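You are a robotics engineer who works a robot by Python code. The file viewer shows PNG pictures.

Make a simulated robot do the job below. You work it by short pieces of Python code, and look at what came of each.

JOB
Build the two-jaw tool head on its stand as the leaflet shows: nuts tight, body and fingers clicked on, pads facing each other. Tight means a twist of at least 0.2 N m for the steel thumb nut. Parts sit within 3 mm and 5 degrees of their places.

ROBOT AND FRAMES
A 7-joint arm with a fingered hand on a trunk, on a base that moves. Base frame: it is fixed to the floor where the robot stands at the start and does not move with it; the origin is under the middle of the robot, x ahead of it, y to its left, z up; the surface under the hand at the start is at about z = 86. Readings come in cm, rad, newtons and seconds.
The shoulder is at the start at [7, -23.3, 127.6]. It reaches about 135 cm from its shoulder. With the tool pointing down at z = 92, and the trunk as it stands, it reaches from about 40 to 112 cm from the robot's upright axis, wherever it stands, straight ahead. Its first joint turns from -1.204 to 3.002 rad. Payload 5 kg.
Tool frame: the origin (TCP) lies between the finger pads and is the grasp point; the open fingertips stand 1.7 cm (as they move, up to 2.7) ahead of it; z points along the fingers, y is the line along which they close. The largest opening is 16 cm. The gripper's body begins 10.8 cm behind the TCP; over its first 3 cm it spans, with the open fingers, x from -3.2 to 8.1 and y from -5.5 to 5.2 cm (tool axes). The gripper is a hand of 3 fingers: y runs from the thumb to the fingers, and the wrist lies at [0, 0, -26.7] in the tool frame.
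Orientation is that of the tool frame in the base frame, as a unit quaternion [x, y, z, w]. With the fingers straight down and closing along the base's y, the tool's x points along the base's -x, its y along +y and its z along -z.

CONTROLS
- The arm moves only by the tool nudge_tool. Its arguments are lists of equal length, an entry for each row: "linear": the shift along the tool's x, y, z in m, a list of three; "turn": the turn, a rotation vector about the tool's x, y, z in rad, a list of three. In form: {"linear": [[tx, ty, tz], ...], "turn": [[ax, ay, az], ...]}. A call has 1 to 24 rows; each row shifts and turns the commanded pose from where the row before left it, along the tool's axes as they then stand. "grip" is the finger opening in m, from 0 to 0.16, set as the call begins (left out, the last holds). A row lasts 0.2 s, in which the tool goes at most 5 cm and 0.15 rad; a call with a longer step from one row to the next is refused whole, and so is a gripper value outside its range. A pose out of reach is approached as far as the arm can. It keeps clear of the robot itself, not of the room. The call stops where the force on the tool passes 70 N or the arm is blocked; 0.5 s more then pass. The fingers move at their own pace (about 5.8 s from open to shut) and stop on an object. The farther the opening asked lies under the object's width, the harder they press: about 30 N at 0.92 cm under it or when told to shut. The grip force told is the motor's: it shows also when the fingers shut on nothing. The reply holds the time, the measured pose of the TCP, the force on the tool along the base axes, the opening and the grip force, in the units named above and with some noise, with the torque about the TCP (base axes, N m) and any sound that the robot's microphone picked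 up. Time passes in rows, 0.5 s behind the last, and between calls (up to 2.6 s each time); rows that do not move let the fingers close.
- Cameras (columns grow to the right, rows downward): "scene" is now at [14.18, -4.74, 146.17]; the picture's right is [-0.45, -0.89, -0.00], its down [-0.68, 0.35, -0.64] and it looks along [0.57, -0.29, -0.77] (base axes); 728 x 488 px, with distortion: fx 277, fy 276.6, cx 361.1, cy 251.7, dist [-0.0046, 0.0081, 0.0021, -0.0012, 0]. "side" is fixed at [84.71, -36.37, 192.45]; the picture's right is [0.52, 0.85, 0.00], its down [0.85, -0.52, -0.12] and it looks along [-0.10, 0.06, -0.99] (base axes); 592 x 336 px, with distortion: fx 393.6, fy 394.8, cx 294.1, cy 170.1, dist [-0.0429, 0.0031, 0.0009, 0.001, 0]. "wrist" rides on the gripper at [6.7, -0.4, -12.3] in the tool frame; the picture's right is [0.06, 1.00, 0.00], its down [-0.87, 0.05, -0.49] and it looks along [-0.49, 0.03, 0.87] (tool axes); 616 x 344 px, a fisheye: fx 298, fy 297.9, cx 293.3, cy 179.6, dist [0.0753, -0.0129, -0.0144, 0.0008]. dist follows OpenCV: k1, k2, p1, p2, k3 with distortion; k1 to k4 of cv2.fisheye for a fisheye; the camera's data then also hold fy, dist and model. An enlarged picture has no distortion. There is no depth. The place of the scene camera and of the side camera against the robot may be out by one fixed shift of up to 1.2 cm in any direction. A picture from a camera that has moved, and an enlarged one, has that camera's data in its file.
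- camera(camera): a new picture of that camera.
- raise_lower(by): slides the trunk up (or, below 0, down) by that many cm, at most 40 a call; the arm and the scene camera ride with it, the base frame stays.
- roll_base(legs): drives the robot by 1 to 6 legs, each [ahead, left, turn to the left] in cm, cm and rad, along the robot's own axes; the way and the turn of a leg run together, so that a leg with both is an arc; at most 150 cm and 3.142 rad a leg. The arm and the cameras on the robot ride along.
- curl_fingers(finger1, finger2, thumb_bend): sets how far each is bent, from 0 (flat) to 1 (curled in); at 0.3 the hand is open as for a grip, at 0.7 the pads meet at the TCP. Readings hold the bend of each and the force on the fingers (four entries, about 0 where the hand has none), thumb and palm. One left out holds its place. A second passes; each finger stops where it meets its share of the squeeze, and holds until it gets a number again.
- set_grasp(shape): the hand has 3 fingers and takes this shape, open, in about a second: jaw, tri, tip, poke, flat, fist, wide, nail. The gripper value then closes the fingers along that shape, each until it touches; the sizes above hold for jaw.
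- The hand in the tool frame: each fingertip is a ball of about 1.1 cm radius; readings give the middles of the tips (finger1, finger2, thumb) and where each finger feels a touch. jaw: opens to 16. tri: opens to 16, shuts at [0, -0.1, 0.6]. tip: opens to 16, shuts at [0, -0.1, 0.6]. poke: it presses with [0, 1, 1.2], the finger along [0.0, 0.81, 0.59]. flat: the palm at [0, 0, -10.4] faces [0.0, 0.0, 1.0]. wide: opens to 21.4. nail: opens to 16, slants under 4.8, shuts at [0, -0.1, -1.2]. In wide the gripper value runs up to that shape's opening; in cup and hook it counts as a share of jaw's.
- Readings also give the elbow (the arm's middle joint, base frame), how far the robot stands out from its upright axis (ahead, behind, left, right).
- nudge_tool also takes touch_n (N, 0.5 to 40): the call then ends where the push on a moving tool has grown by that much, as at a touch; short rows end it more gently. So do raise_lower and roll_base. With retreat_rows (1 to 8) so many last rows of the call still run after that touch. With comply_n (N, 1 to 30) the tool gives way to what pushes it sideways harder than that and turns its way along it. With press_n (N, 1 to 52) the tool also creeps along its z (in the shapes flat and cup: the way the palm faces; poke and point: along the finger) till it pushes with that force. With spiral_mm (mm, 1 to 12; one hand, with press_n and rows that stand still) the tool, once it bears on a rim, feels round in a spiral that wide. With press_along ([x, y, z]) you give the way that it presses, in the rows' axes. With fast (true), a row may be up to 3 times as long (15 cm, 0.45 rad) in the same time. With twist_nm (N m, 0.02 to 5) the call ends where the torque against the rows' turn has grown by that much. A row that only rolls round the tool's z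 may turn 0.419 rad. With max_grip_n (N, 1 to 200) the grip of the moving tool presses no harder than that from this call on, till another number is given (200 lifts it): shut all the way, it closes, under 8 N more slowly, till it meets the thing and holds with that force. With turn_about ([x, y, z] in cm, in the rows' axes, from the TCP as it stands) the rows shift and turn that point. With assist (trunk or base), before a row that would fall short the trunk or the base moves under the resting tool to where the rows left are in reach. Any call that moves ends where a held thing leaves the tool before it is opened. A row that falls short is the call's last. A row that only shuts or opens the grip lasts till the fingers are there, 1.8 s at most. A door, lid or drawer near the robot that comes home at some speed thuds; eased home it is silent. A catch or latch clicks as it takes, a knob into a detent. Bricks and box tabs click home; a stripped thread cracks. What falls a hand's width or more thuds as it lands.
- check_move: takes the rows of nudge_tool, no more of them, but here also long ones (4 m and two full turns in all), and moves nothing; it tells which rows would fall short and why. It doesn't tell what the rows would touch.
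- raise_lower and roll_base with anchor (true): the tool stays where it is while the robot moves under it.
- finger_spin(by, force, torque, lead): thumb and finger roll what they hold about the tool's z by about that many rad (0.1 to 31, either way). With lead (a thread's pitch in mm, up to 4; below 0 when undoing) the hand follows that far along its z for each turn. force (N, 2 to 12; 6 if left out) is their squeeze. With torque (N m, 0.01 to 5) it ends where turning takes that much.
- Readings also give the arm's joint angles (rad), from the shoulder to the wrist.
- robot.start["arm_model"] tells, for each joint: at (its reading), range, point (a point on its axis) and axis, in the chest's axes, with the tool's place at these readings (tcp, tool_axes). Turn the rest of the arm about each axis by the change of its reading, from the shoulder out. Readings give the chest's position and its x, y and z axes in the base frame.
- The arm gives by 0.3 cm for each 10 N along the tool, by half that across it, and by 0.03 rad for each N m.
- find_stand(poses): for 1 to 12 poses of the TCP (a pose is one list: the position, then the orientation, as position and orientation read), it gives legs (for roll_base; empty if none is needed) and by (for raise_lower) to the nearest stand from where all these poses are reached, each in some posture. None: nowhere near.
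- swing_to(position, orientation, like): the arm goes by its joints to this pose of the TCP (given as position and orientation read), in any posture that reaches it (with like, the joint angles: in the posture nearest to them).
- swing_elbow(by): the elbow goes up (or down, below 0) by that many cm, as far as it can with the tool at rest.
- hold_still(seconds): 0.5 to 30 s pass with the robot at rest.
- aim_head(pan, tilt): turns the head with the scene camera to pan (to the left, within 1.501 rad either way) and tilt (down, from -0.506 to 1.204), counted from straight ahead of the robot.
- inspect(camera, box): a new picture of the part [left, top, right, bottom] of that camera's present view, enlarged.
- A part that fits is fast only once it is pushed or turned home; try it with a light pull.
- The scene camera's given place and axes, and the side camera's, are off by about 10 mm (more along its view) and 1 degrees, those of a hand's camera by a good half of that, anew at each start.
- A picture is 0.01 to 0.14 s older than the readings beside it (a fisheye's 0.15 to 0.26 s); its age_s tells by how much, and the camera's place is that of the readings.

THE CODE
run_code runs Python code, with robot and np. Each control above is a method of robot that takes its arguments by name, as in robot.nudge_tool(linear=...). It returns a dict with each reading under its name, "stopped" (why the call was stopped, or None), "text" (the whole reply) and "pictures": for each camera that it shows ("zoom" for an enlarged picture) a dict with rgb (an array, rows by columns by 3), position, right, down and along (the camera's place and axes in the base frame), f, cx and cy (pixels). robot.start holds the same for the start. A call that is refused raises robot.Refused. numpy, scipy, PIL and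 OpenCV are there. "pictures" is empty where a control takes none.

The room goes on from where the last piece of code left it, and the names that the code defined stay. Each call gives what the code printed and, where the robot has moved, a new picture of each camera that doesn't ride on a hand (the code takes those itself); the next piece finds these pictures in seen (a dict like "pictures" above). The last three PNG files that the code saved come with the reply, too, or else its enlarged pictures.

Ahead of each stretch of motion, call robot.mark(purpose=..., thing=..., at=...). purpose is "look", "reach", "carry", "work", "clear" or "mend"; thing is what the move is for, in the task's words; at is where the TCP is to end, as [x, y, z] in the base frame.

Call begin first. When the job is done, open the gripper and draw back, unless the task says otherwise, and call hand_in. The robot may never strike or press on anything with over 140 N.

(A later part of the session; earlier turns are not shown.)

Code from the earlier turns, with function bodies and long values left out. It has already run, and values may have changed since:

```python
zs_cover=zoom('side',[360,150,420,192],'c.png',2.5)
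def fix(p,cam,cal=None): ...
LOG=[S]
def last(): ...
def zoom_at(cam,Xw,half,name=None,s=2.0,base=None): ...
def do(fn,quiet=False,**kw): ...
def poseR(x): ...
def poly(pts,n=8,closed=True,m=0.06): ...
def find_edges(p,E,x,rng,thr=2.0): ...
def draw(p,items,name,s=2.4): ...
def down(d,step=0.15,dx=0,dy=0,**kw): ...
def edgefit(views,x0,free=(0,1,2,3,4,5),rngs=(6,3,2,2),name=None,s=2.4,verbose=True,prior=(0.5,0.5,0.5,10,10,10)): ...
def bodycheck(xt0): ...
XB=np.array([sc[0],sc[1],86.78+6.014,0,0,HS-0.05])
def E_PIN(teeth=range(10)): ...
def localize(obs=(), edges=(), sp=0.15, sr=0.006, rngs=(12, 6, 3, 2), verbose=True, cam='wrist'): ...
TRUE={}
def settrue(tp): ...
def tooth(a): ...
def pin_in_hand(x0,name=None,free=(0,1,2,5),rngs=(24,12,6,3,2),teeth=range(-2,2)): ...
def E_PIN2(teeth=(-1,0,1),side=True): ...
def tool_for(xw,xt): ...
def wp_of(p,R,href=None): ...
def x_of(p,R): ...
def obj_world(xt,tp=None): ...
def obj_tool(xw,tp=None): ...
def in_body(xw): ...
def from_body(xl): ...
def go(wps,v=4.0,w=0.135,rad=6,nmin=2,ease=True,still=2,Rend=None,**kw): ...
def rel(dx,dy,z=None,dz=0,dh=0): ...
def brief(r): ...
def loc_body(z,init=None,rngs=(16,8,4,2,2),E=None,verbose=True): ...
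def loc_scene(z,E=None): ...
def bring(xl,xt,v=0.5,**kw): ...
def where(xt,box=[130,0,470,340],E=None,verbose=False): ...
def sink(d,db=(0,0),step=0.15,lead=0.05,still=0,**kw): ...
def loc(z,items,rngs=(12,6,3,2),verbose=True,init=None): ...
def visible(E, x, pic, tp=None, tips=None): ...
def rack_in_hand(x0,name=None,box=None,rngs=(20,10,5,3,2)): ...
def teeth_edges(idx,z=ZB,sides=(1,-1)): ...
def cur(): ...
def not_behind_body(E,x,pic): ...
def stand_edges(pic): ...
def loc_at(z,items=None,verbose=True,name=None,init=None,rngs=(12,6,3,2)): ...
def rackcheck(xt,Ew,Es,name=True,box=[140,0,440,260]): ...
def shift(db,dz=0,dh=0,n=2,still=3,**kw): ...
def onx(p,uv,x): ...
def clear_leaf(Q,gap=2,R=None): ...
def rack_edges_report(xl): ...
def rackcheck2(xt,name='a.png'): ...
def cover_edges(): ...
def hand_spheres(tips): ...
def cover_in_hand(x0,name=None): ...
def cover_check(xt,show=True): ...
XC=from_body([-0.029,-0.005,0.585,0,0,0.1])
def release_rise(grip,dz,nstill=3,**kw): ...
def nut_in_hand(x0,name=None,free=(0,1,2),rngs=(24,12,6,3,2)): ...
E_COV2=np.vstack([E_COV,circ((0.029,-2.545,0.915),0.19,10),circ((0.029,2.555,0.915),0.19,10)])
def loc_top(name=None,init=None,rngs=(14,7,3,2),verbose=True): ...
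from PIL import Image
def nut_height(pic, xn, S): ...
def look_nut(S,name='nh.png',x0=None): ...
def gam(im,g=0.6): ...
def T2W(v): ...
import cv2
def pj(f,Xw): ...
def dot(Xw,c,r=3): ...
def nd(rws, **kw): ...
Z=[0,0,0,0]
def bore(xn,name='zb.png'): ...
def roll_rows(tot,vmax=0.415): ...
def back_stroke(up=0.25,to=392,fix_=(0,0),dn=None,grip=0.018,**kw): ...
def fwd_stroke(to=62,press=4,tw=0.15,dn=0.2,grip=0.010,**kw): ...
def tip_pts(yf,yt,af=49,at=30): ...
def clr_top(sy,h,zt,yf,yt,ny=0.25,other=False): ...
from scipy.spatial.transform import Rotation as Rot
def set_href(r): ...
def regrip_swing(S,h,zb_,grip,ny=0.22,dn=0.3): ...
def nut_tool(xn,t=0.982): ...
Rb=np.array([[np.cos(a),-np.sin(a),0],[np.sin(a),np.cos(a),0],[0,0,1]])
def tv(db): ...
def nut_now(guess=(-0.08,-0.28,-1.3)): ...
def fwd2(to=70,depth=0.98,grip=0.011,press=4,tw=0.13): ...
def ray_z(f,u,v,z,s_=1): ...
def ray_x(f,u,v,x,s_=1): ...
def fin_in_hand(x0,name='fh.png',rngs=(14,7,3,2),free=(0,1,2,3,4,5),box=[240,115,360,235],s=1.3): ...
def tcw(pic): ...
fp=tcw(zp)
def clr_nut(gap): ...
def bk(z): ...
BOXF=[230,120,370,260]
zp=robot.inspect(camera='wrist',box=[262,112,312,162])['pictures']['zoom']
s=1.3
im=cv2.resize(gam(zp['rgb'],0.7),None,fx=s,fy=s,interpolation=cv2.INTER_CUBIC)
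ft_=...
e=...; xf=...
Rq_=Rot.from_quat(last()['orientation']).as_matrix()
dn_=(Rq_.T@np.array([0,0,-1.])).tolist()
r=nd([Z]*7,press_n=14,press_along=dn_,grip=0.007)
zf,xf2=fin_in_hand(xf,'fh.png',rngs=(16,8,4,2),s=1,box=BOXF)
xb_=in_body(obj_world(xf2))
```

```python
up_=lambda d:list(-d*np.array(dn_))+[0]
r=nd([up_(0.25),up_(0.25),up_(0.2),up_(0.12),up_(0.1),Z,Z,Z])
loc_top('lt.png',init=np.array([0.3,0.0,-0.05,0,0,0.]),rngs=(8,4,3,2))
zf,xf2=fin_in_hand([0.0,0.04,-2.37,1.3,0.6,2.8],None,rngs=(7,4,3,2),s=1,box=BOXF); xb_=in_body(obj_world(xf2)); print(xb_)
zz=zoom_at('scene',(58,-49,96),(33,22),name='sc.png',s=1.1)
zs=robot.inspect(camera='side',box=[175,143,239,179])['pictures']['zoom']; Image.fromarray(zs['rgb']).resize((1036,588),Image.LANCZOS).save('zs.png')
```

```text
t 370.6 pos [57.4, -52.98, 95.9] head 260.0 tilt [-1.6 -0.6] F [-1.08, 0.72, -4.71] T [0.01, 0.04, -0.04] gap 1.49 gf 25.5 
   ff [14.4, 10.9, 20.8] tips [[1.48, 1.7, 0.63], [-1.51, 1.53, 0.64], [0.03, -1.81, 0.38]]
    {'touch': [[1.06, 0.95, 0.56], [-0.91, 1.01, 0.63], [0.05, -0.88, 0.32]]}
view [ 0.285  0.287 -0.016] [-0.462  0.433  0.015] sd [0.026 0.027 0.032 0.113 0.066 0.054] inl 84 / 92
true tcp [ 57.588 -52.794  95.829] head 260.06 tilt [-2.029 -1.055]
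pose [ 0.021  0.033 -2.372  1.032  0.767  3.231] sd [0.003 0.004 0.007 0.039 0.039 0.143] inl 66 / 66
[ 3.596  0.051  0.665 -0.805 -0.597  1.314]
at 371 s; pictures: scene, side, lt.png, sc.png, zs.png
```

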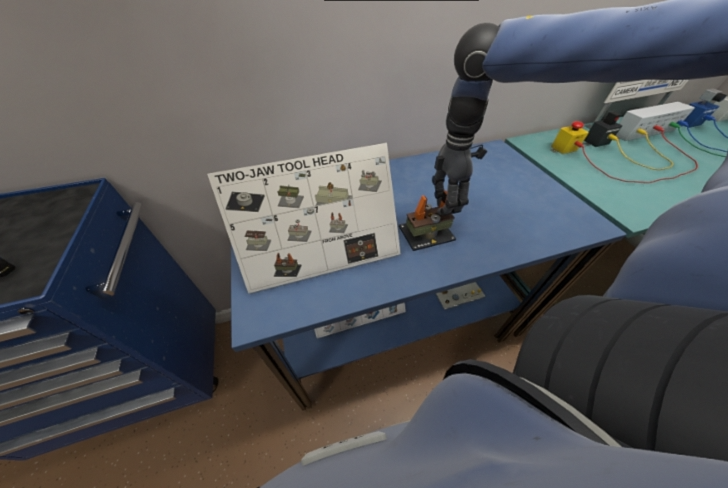

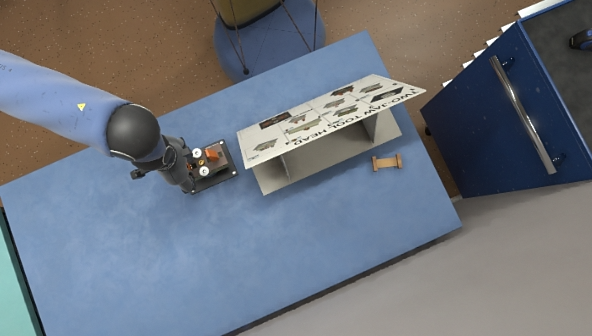

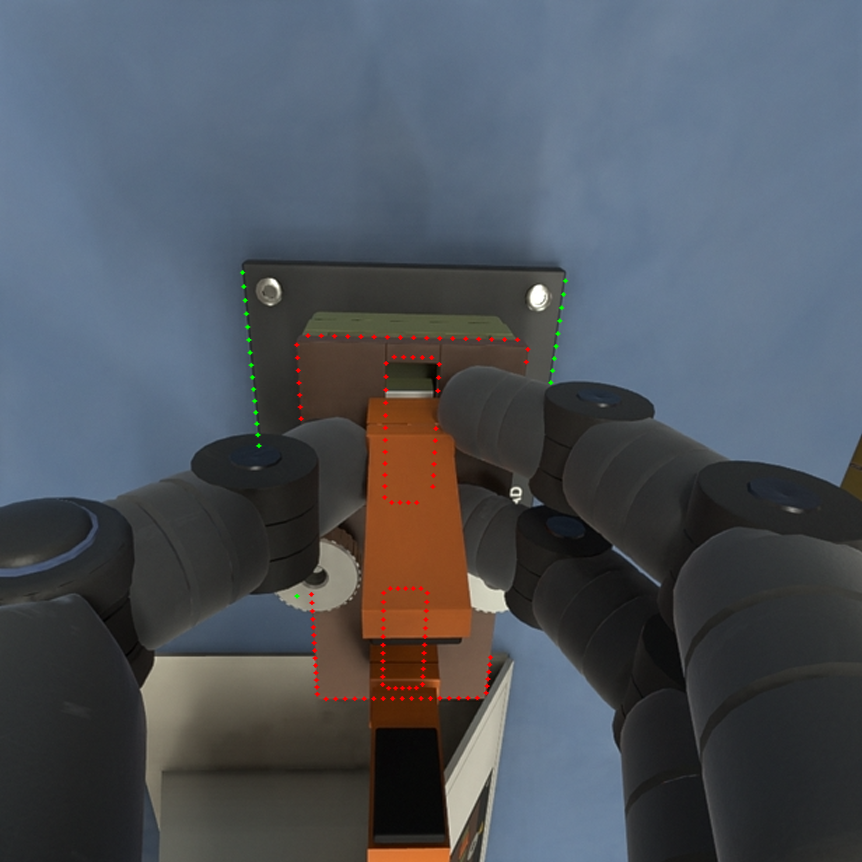

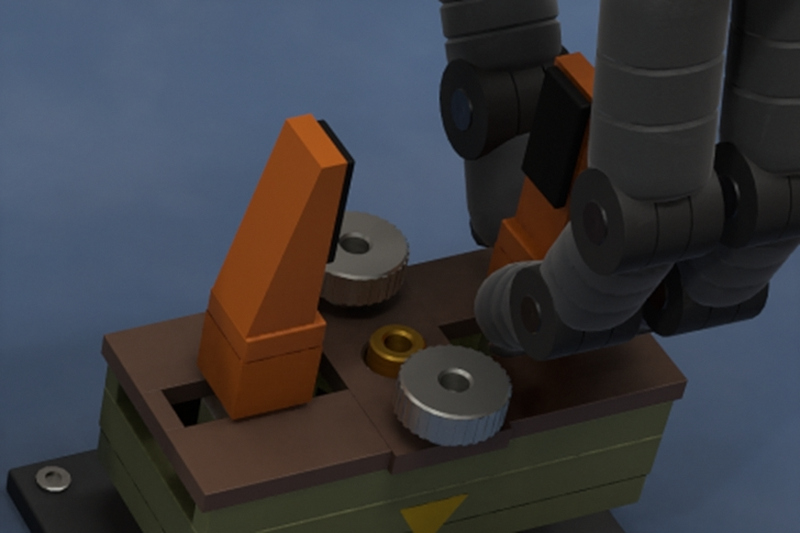

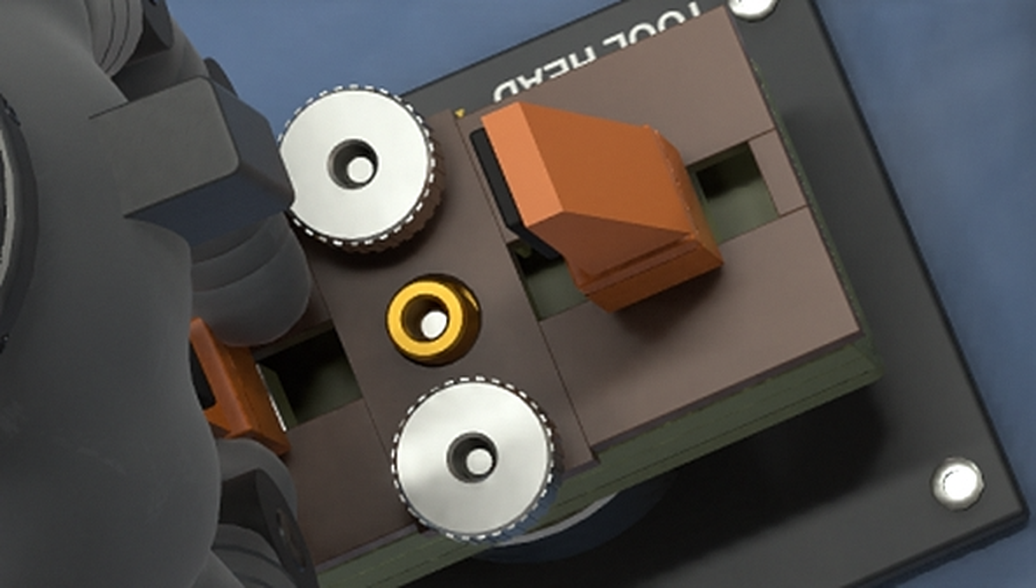

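```python
fs=fix(zs,'side'); s_=1036/zs['rgb'].shape[1]
def sb(u,v,z): return in_body(np.r_[ray_z(fs,u,v,XB[2]+z,s_),0,0,0])[:2]
for nm,u,v,z in (('-x fin in',612,312,.66),('-x fin out',723,262,.66),('-slot in',540,322,.585),('-slot out',779,215,.585),('cover',862,334,.585),('+x fin in',290,452,.66),('+slot in',363,397,.585),('studB',480,460,1.5),('studF',360,169,1.5)):
    print(nm,sb(u,v,z))
c=robot.inspect(camera='scene',box=[346,236,378,260])['pictures']['zoom']; Image.fromarray(gam(c['rgb'],0.7)).resize((1456,976),Image.LANCZOS).crop((250,280,1250,680)).save('z8.png')
```

```text
-x fin in [-2.696  1.005]
-x fin out [-4.635  0.966]
-slot in [-1.566  0.676]
-slot out [-5.74  0.6 ]
cover [-6.23   2.925]
+x fin in [2.875 1.043]
+slot in [1.489 0.668]
studB [-0.002  2.558]
studF [ 0.013 -2.555]
at 371 s; pictures: z8.png
```

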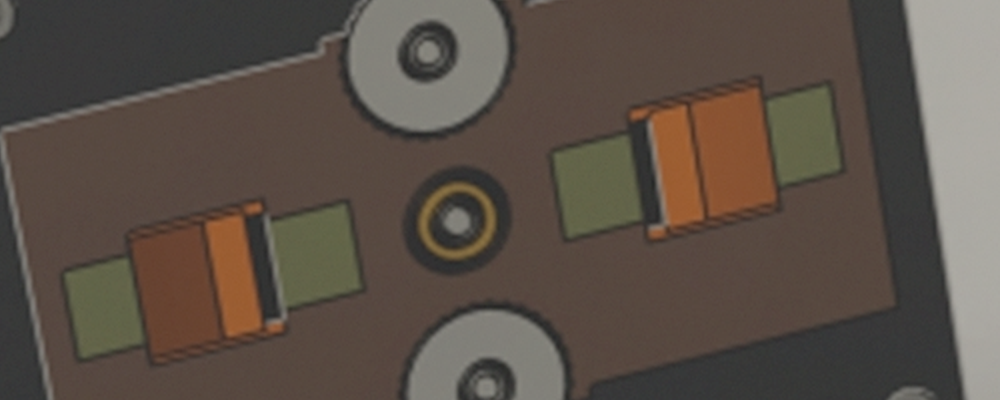

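```python
zs=robot.inspect(camera='side',box=[180,156,216,176])['pictures']['zoom']; fs=fix(zs,'side'); fa=fs; s=2
im=cv2.resize(gam(zs['rgb'],0.7),None,fx=s,fy=s,interpolation=cv2.INTER_CUBIC)
for x_ in (1.5,2.5,2.7,2.9,-1.5,-2.7):
    for y_ in (-1,-0.65,0,0.65,1): dot(from_body([x_,y_,0.62,0,0,0])[:3],(0,255,255) if abs(x_)==2.7 else (255,0,255),2)
Image.fromarray(im).save('zs.png')
zp=robot.inspect(camera='wrist',box=[255,100,325,170])['pictures']['zoom']; fa=tcw(zp); s=1.2
im=cv2.resize(gam(zp['rgb'],0.7),None,fx=s,fy=s,interpolation=cv2.INTER_CUBIC)
for x_ in (4.5,4.7,4.9,5.7,6.2):
    for y_ in (-1,-0.65,0,0.65,1): dot(from_body([x_,y_,0.6,0,0,0])[:3],(0,255,255) if abs(x_)==4.7 else (255,0,255),2)
Image.fromarray(im).save('ov.png')
print(in_body(XC), np.unique(np.round(E_COV2[:,0][np.abs(E_COV2[:,4])>0.9],2)))
```

```text
[-0.029 -0.005  0.585  0.     0.     0.1  ] [-6.18 -5.69 -1.51 -0.16  0.22  1.51  5.69  6.18]
at 371 s; pictures: zs.png, ov.png
```

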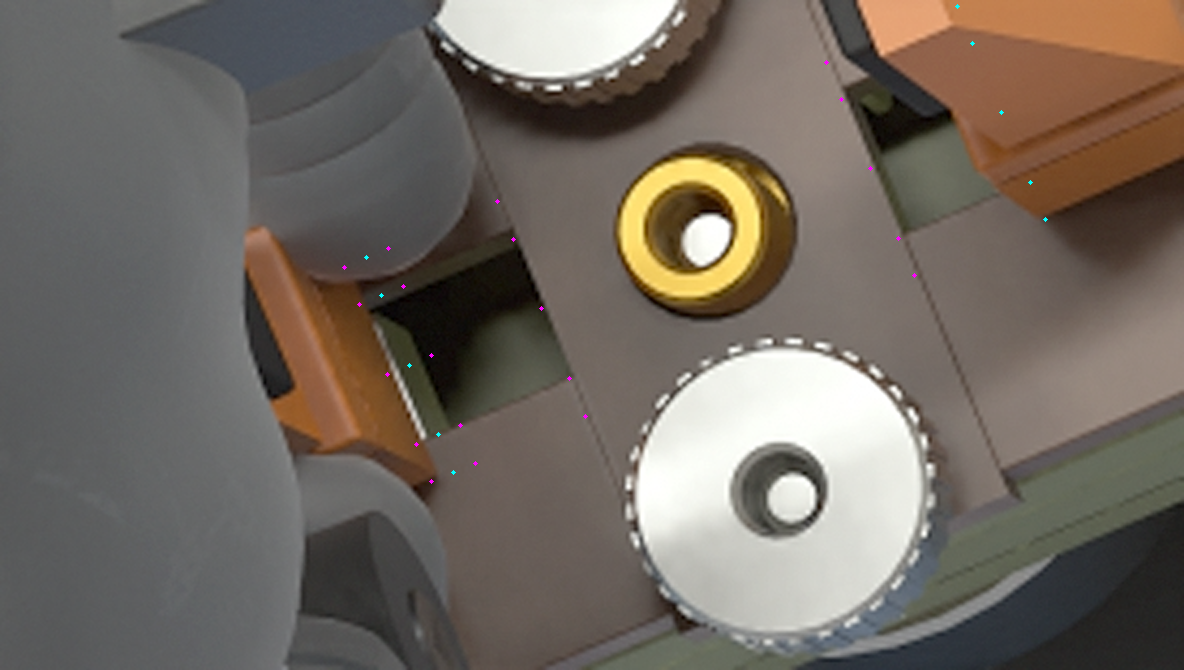

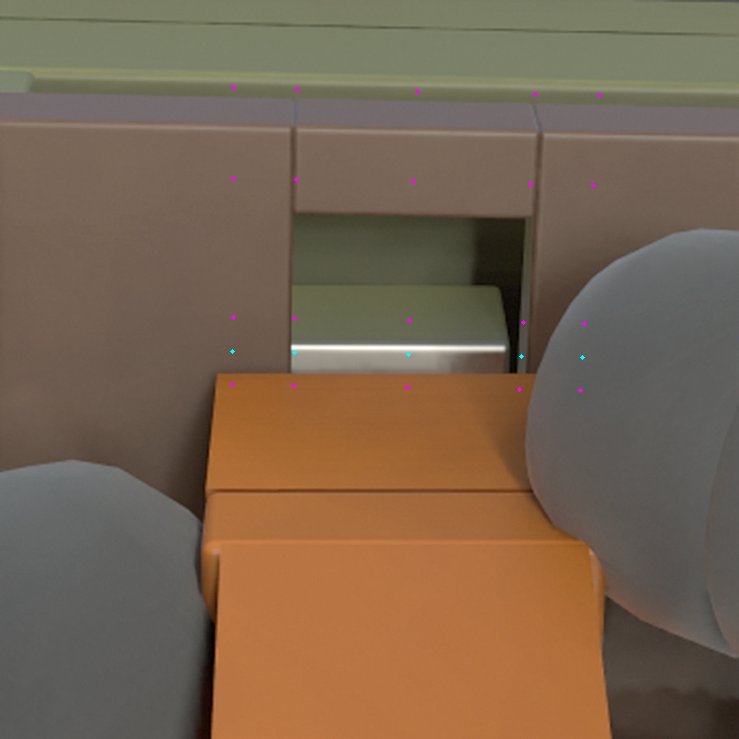

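```python
TRUE_bak=dict(TRUE) if isinstance(TRUE,dict) else None
Rq_=Rot.from_quat(last()['orientation']).as_matrix()
tq=lambda db:list(Rq_.T@Rb@np.array(db,float))+[0]
robot.mark(purpose='clear',thing='finger',at=[56.6,-58.5,112])
rw=[tq([-0.06,0,-0.15]),Z,tq([0,0,0.15]),tq([0,0,0.9]),tq([-0.05,0,2.0]),tq([-0.05,0,2.6]),tq([0.1,0,2.9]),tq([1.0,0,2.9]),tq([2.0,0,2.5]),tq([1.7,0,1.6]),tq([0.8,0,0.7]),Z,Z]
r=nd(rw,grip=0.05)
zz=zoom_at('scene',(58,-49.3,95),(39,26),name='sc.png',s=1.4)
zs=robot.inspect(camera='side',box=[168,141,240,182])['pictures']['zoom']; Image.fromarray(zs['rgb']).resize((1036,588),Image.LANCZOS).save('zs.png')
wz=robot.inspect(camera='wrist',box=[200,70,380,250])['pictures']['zoom']; Image.fromarray(wz['rgb']).resize((862,862),Image.LANCZOS).save('w.png')
```

```text
t 372.7 pos [57.38, -53.38, 106.05] head 260.0 tilt [-1.5 -0.5] F [-0.3, 0.4, -0.9] T [0.0, 0.02, 0.03] gap 5.07 gf 0.0 
   ff [0.0, 0.0, 0.0] tips [[1.53, 3.51, 0.65], [-1.53, 3.54, 0.58], [-0.04, -3.73, 0.49]]
    {'out of reach, approached as far as the arm can': 'row 8 (row 8: joint 3, 5 at its end (1 is at the shoulder); short by 1.5 cm and 0.0 rad)'}
at 373 s; pictures: scene, side, sc.png, zs.png, w.png
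```

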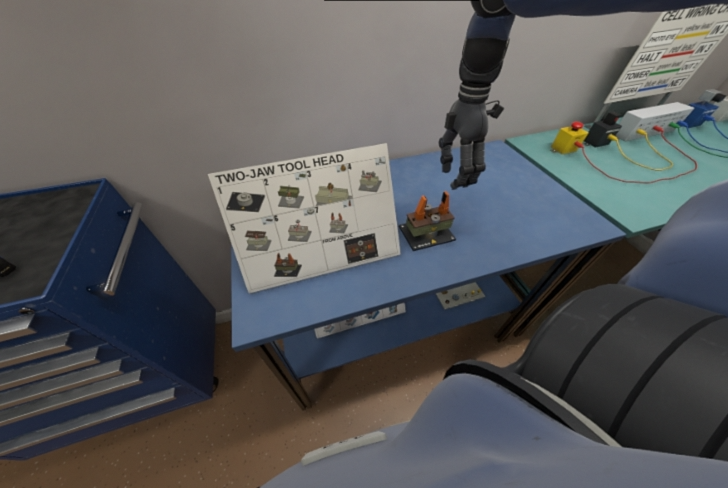

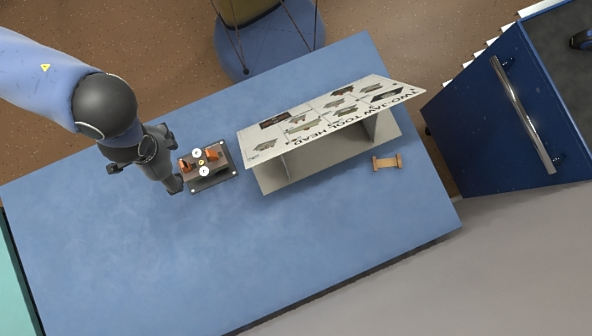

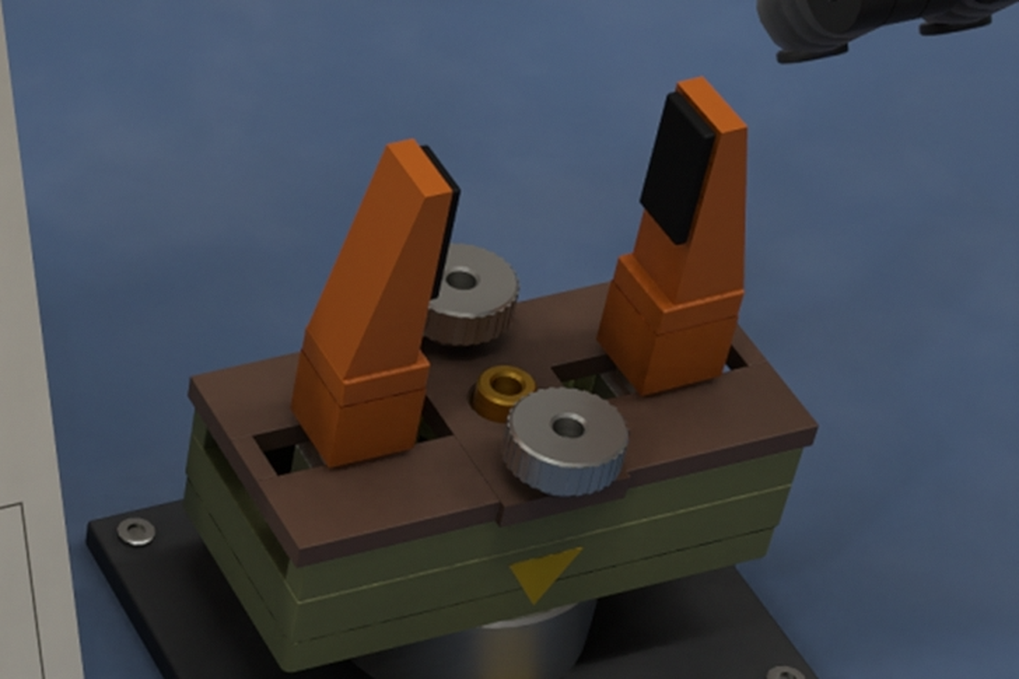

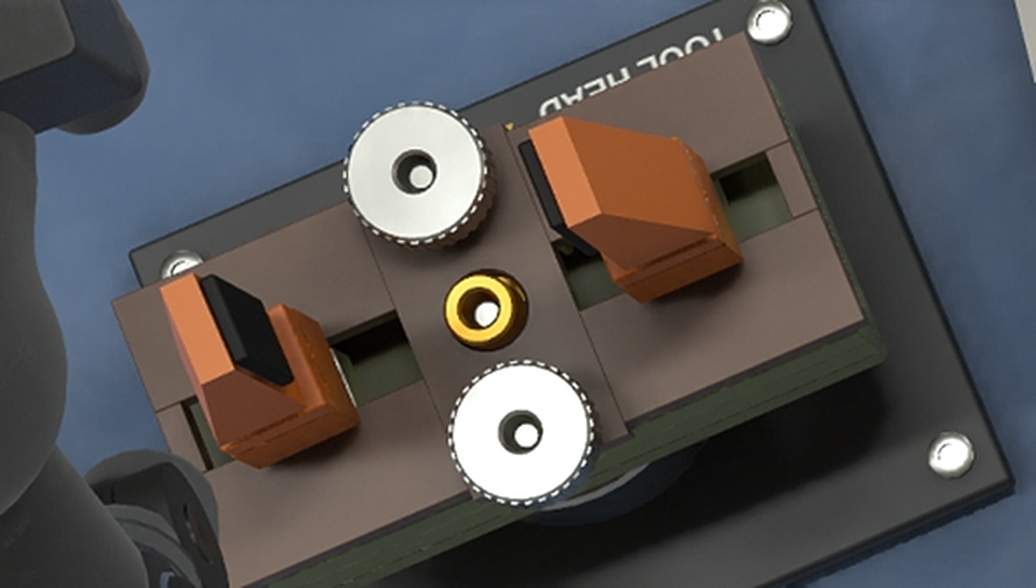

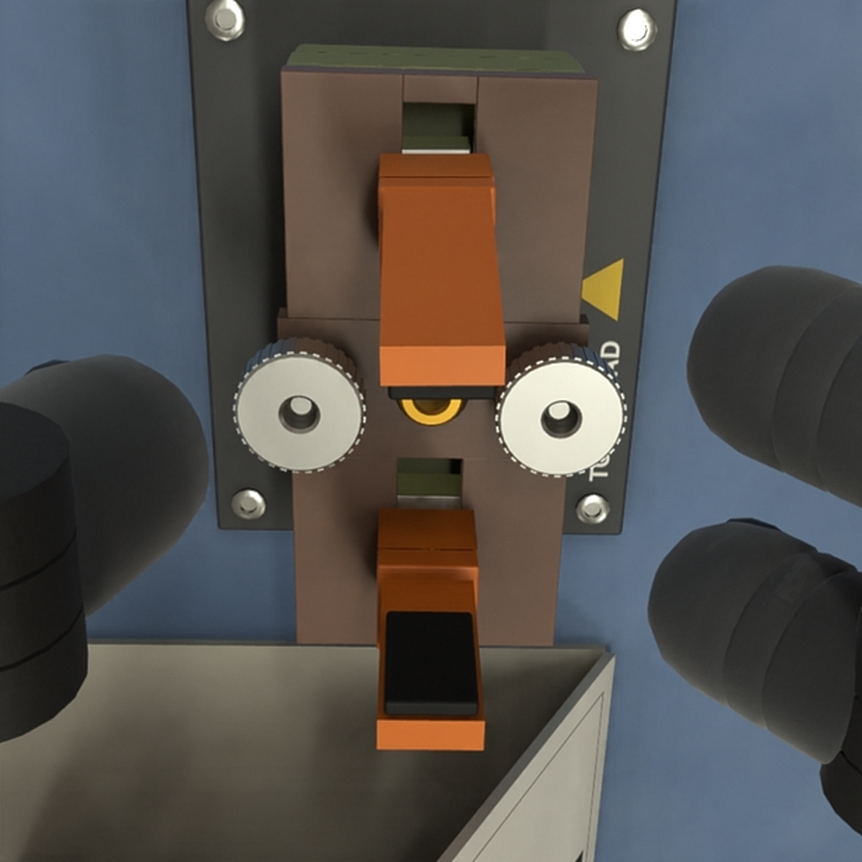

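```python
fs=fix(zs,'side'); s_=1036/zs['rgb'].shape[1]
for nm,u,v,z in (('-x fin in',644,302,.66),('-x fin out',742,259,.66),('-slot in',580,311,.585),('-slot out',792,219,.585),('+x fin in',360,425,.66),('+x fin out',260,468,.66),('+slot in',423,379,.585),('+slot out',207,472,.585),('studB',526,434,1.5),('studF',420,176,1.5)):
    print(nm,sb(u,v,z))
for nm,pts in (('-x top',[(529,128),(563,114),(602,213),(568,226)]),('+x top',[(161,286),(195,272),(235,371),(201,385)])):
    W=np.array([sb(u,v,7.66) for u,v in pts]); e=(W[2]-W[1]+W[3]-W[0]); print(nm,W.mean(0),np.degrees(np.arctan2(e[0],e[1])))
zr_=robot.inspect(camera='side',box=[350,135,430,185])['pictures']['zoom']
a_=Image.fromarray(zr_['rgb']); b_=Image.fromarray(zs_cover['rgb'])
a_.save('rest.png'); b_.save('rest0.png')
print([ (L['time'],L['heard']) for L in LOG if L.get('heard')])
```

```text
-x fin in [-2.691  0.978]
-x fin out [-4.61   0.959]
-slot in [-1.558  0.651]
-slot out [-5.708  0.625]
+x fin in [2.84  1.008]
+x fin out [4.778 1.013]
+slot in [1.503 0.668]
+slot out [5.696 0.682]
studB [0.02  2.535]
studF [ 0.029 -2.567]
-x top [-3.267 -0.053] 0.7895735358091024
+x top [ 3.399 -0.022] -0.09182067525967717
[(33.2, 'snap'), (339.4, 'snap'), (368.7, 'snap')]
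at 373 s; pictures: rest.png, rest0.png
```

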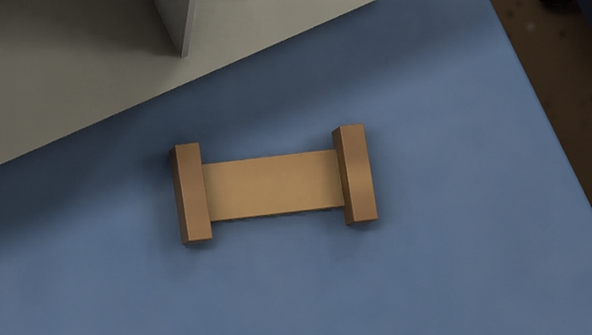

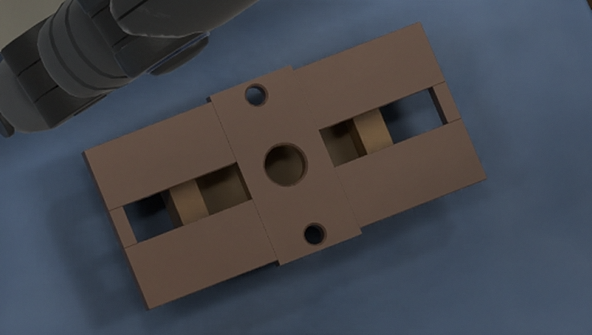

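```python
robot.mark(purpose='clear',thing='two-jaw tool head',at=[57.4,-53.4,118])
r=do('raise_lower',by=12)
zz=zoom_at('scene',(58,-49.3,95),(39,26),name='sc.png',s=1.0)
```

```text
t 374.7 pos [57.38, -53.39, 117.92] head 260.0 tilt [-1.4 -0.4] F [0.0, -0.1, 0.6] T [-0.02, 0.01, -0.01] gap 5.07 gf 0.0 
   ff [0.1, 0.0, 0.0] tips [[1.53, 3.51, 0.65], [-1.53, 3.54, 0.58], [-0.04, -3.73, 0.49]]
at 375 s; pictures: scene, side, sc.png
```

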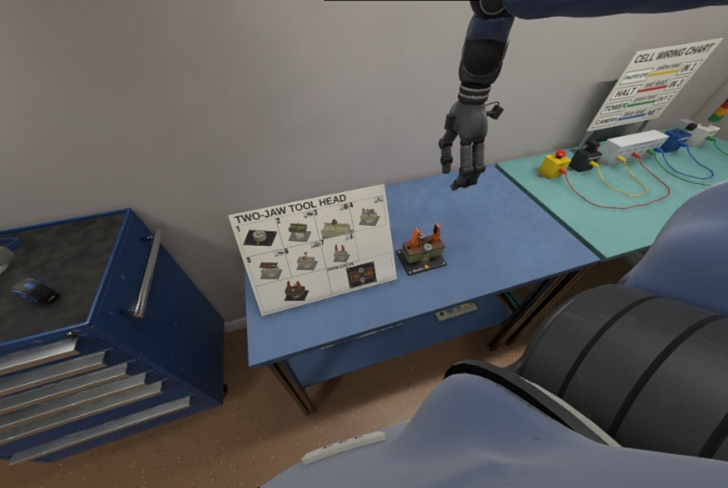

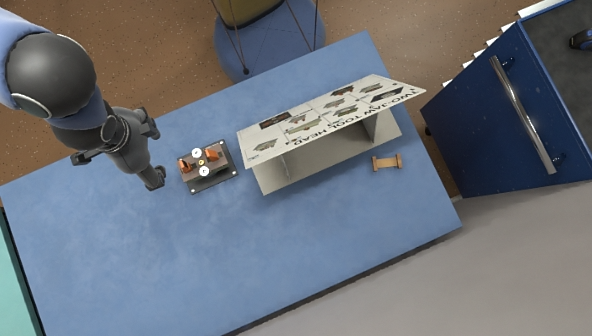

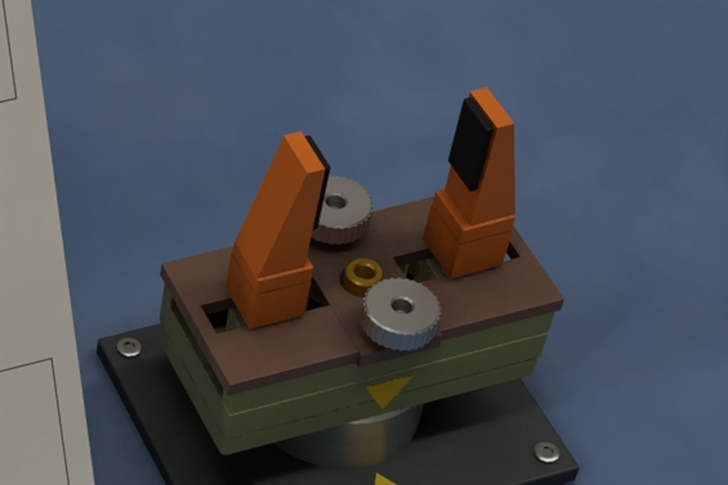

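Request:
hand_in()

```text
Handed in.
```

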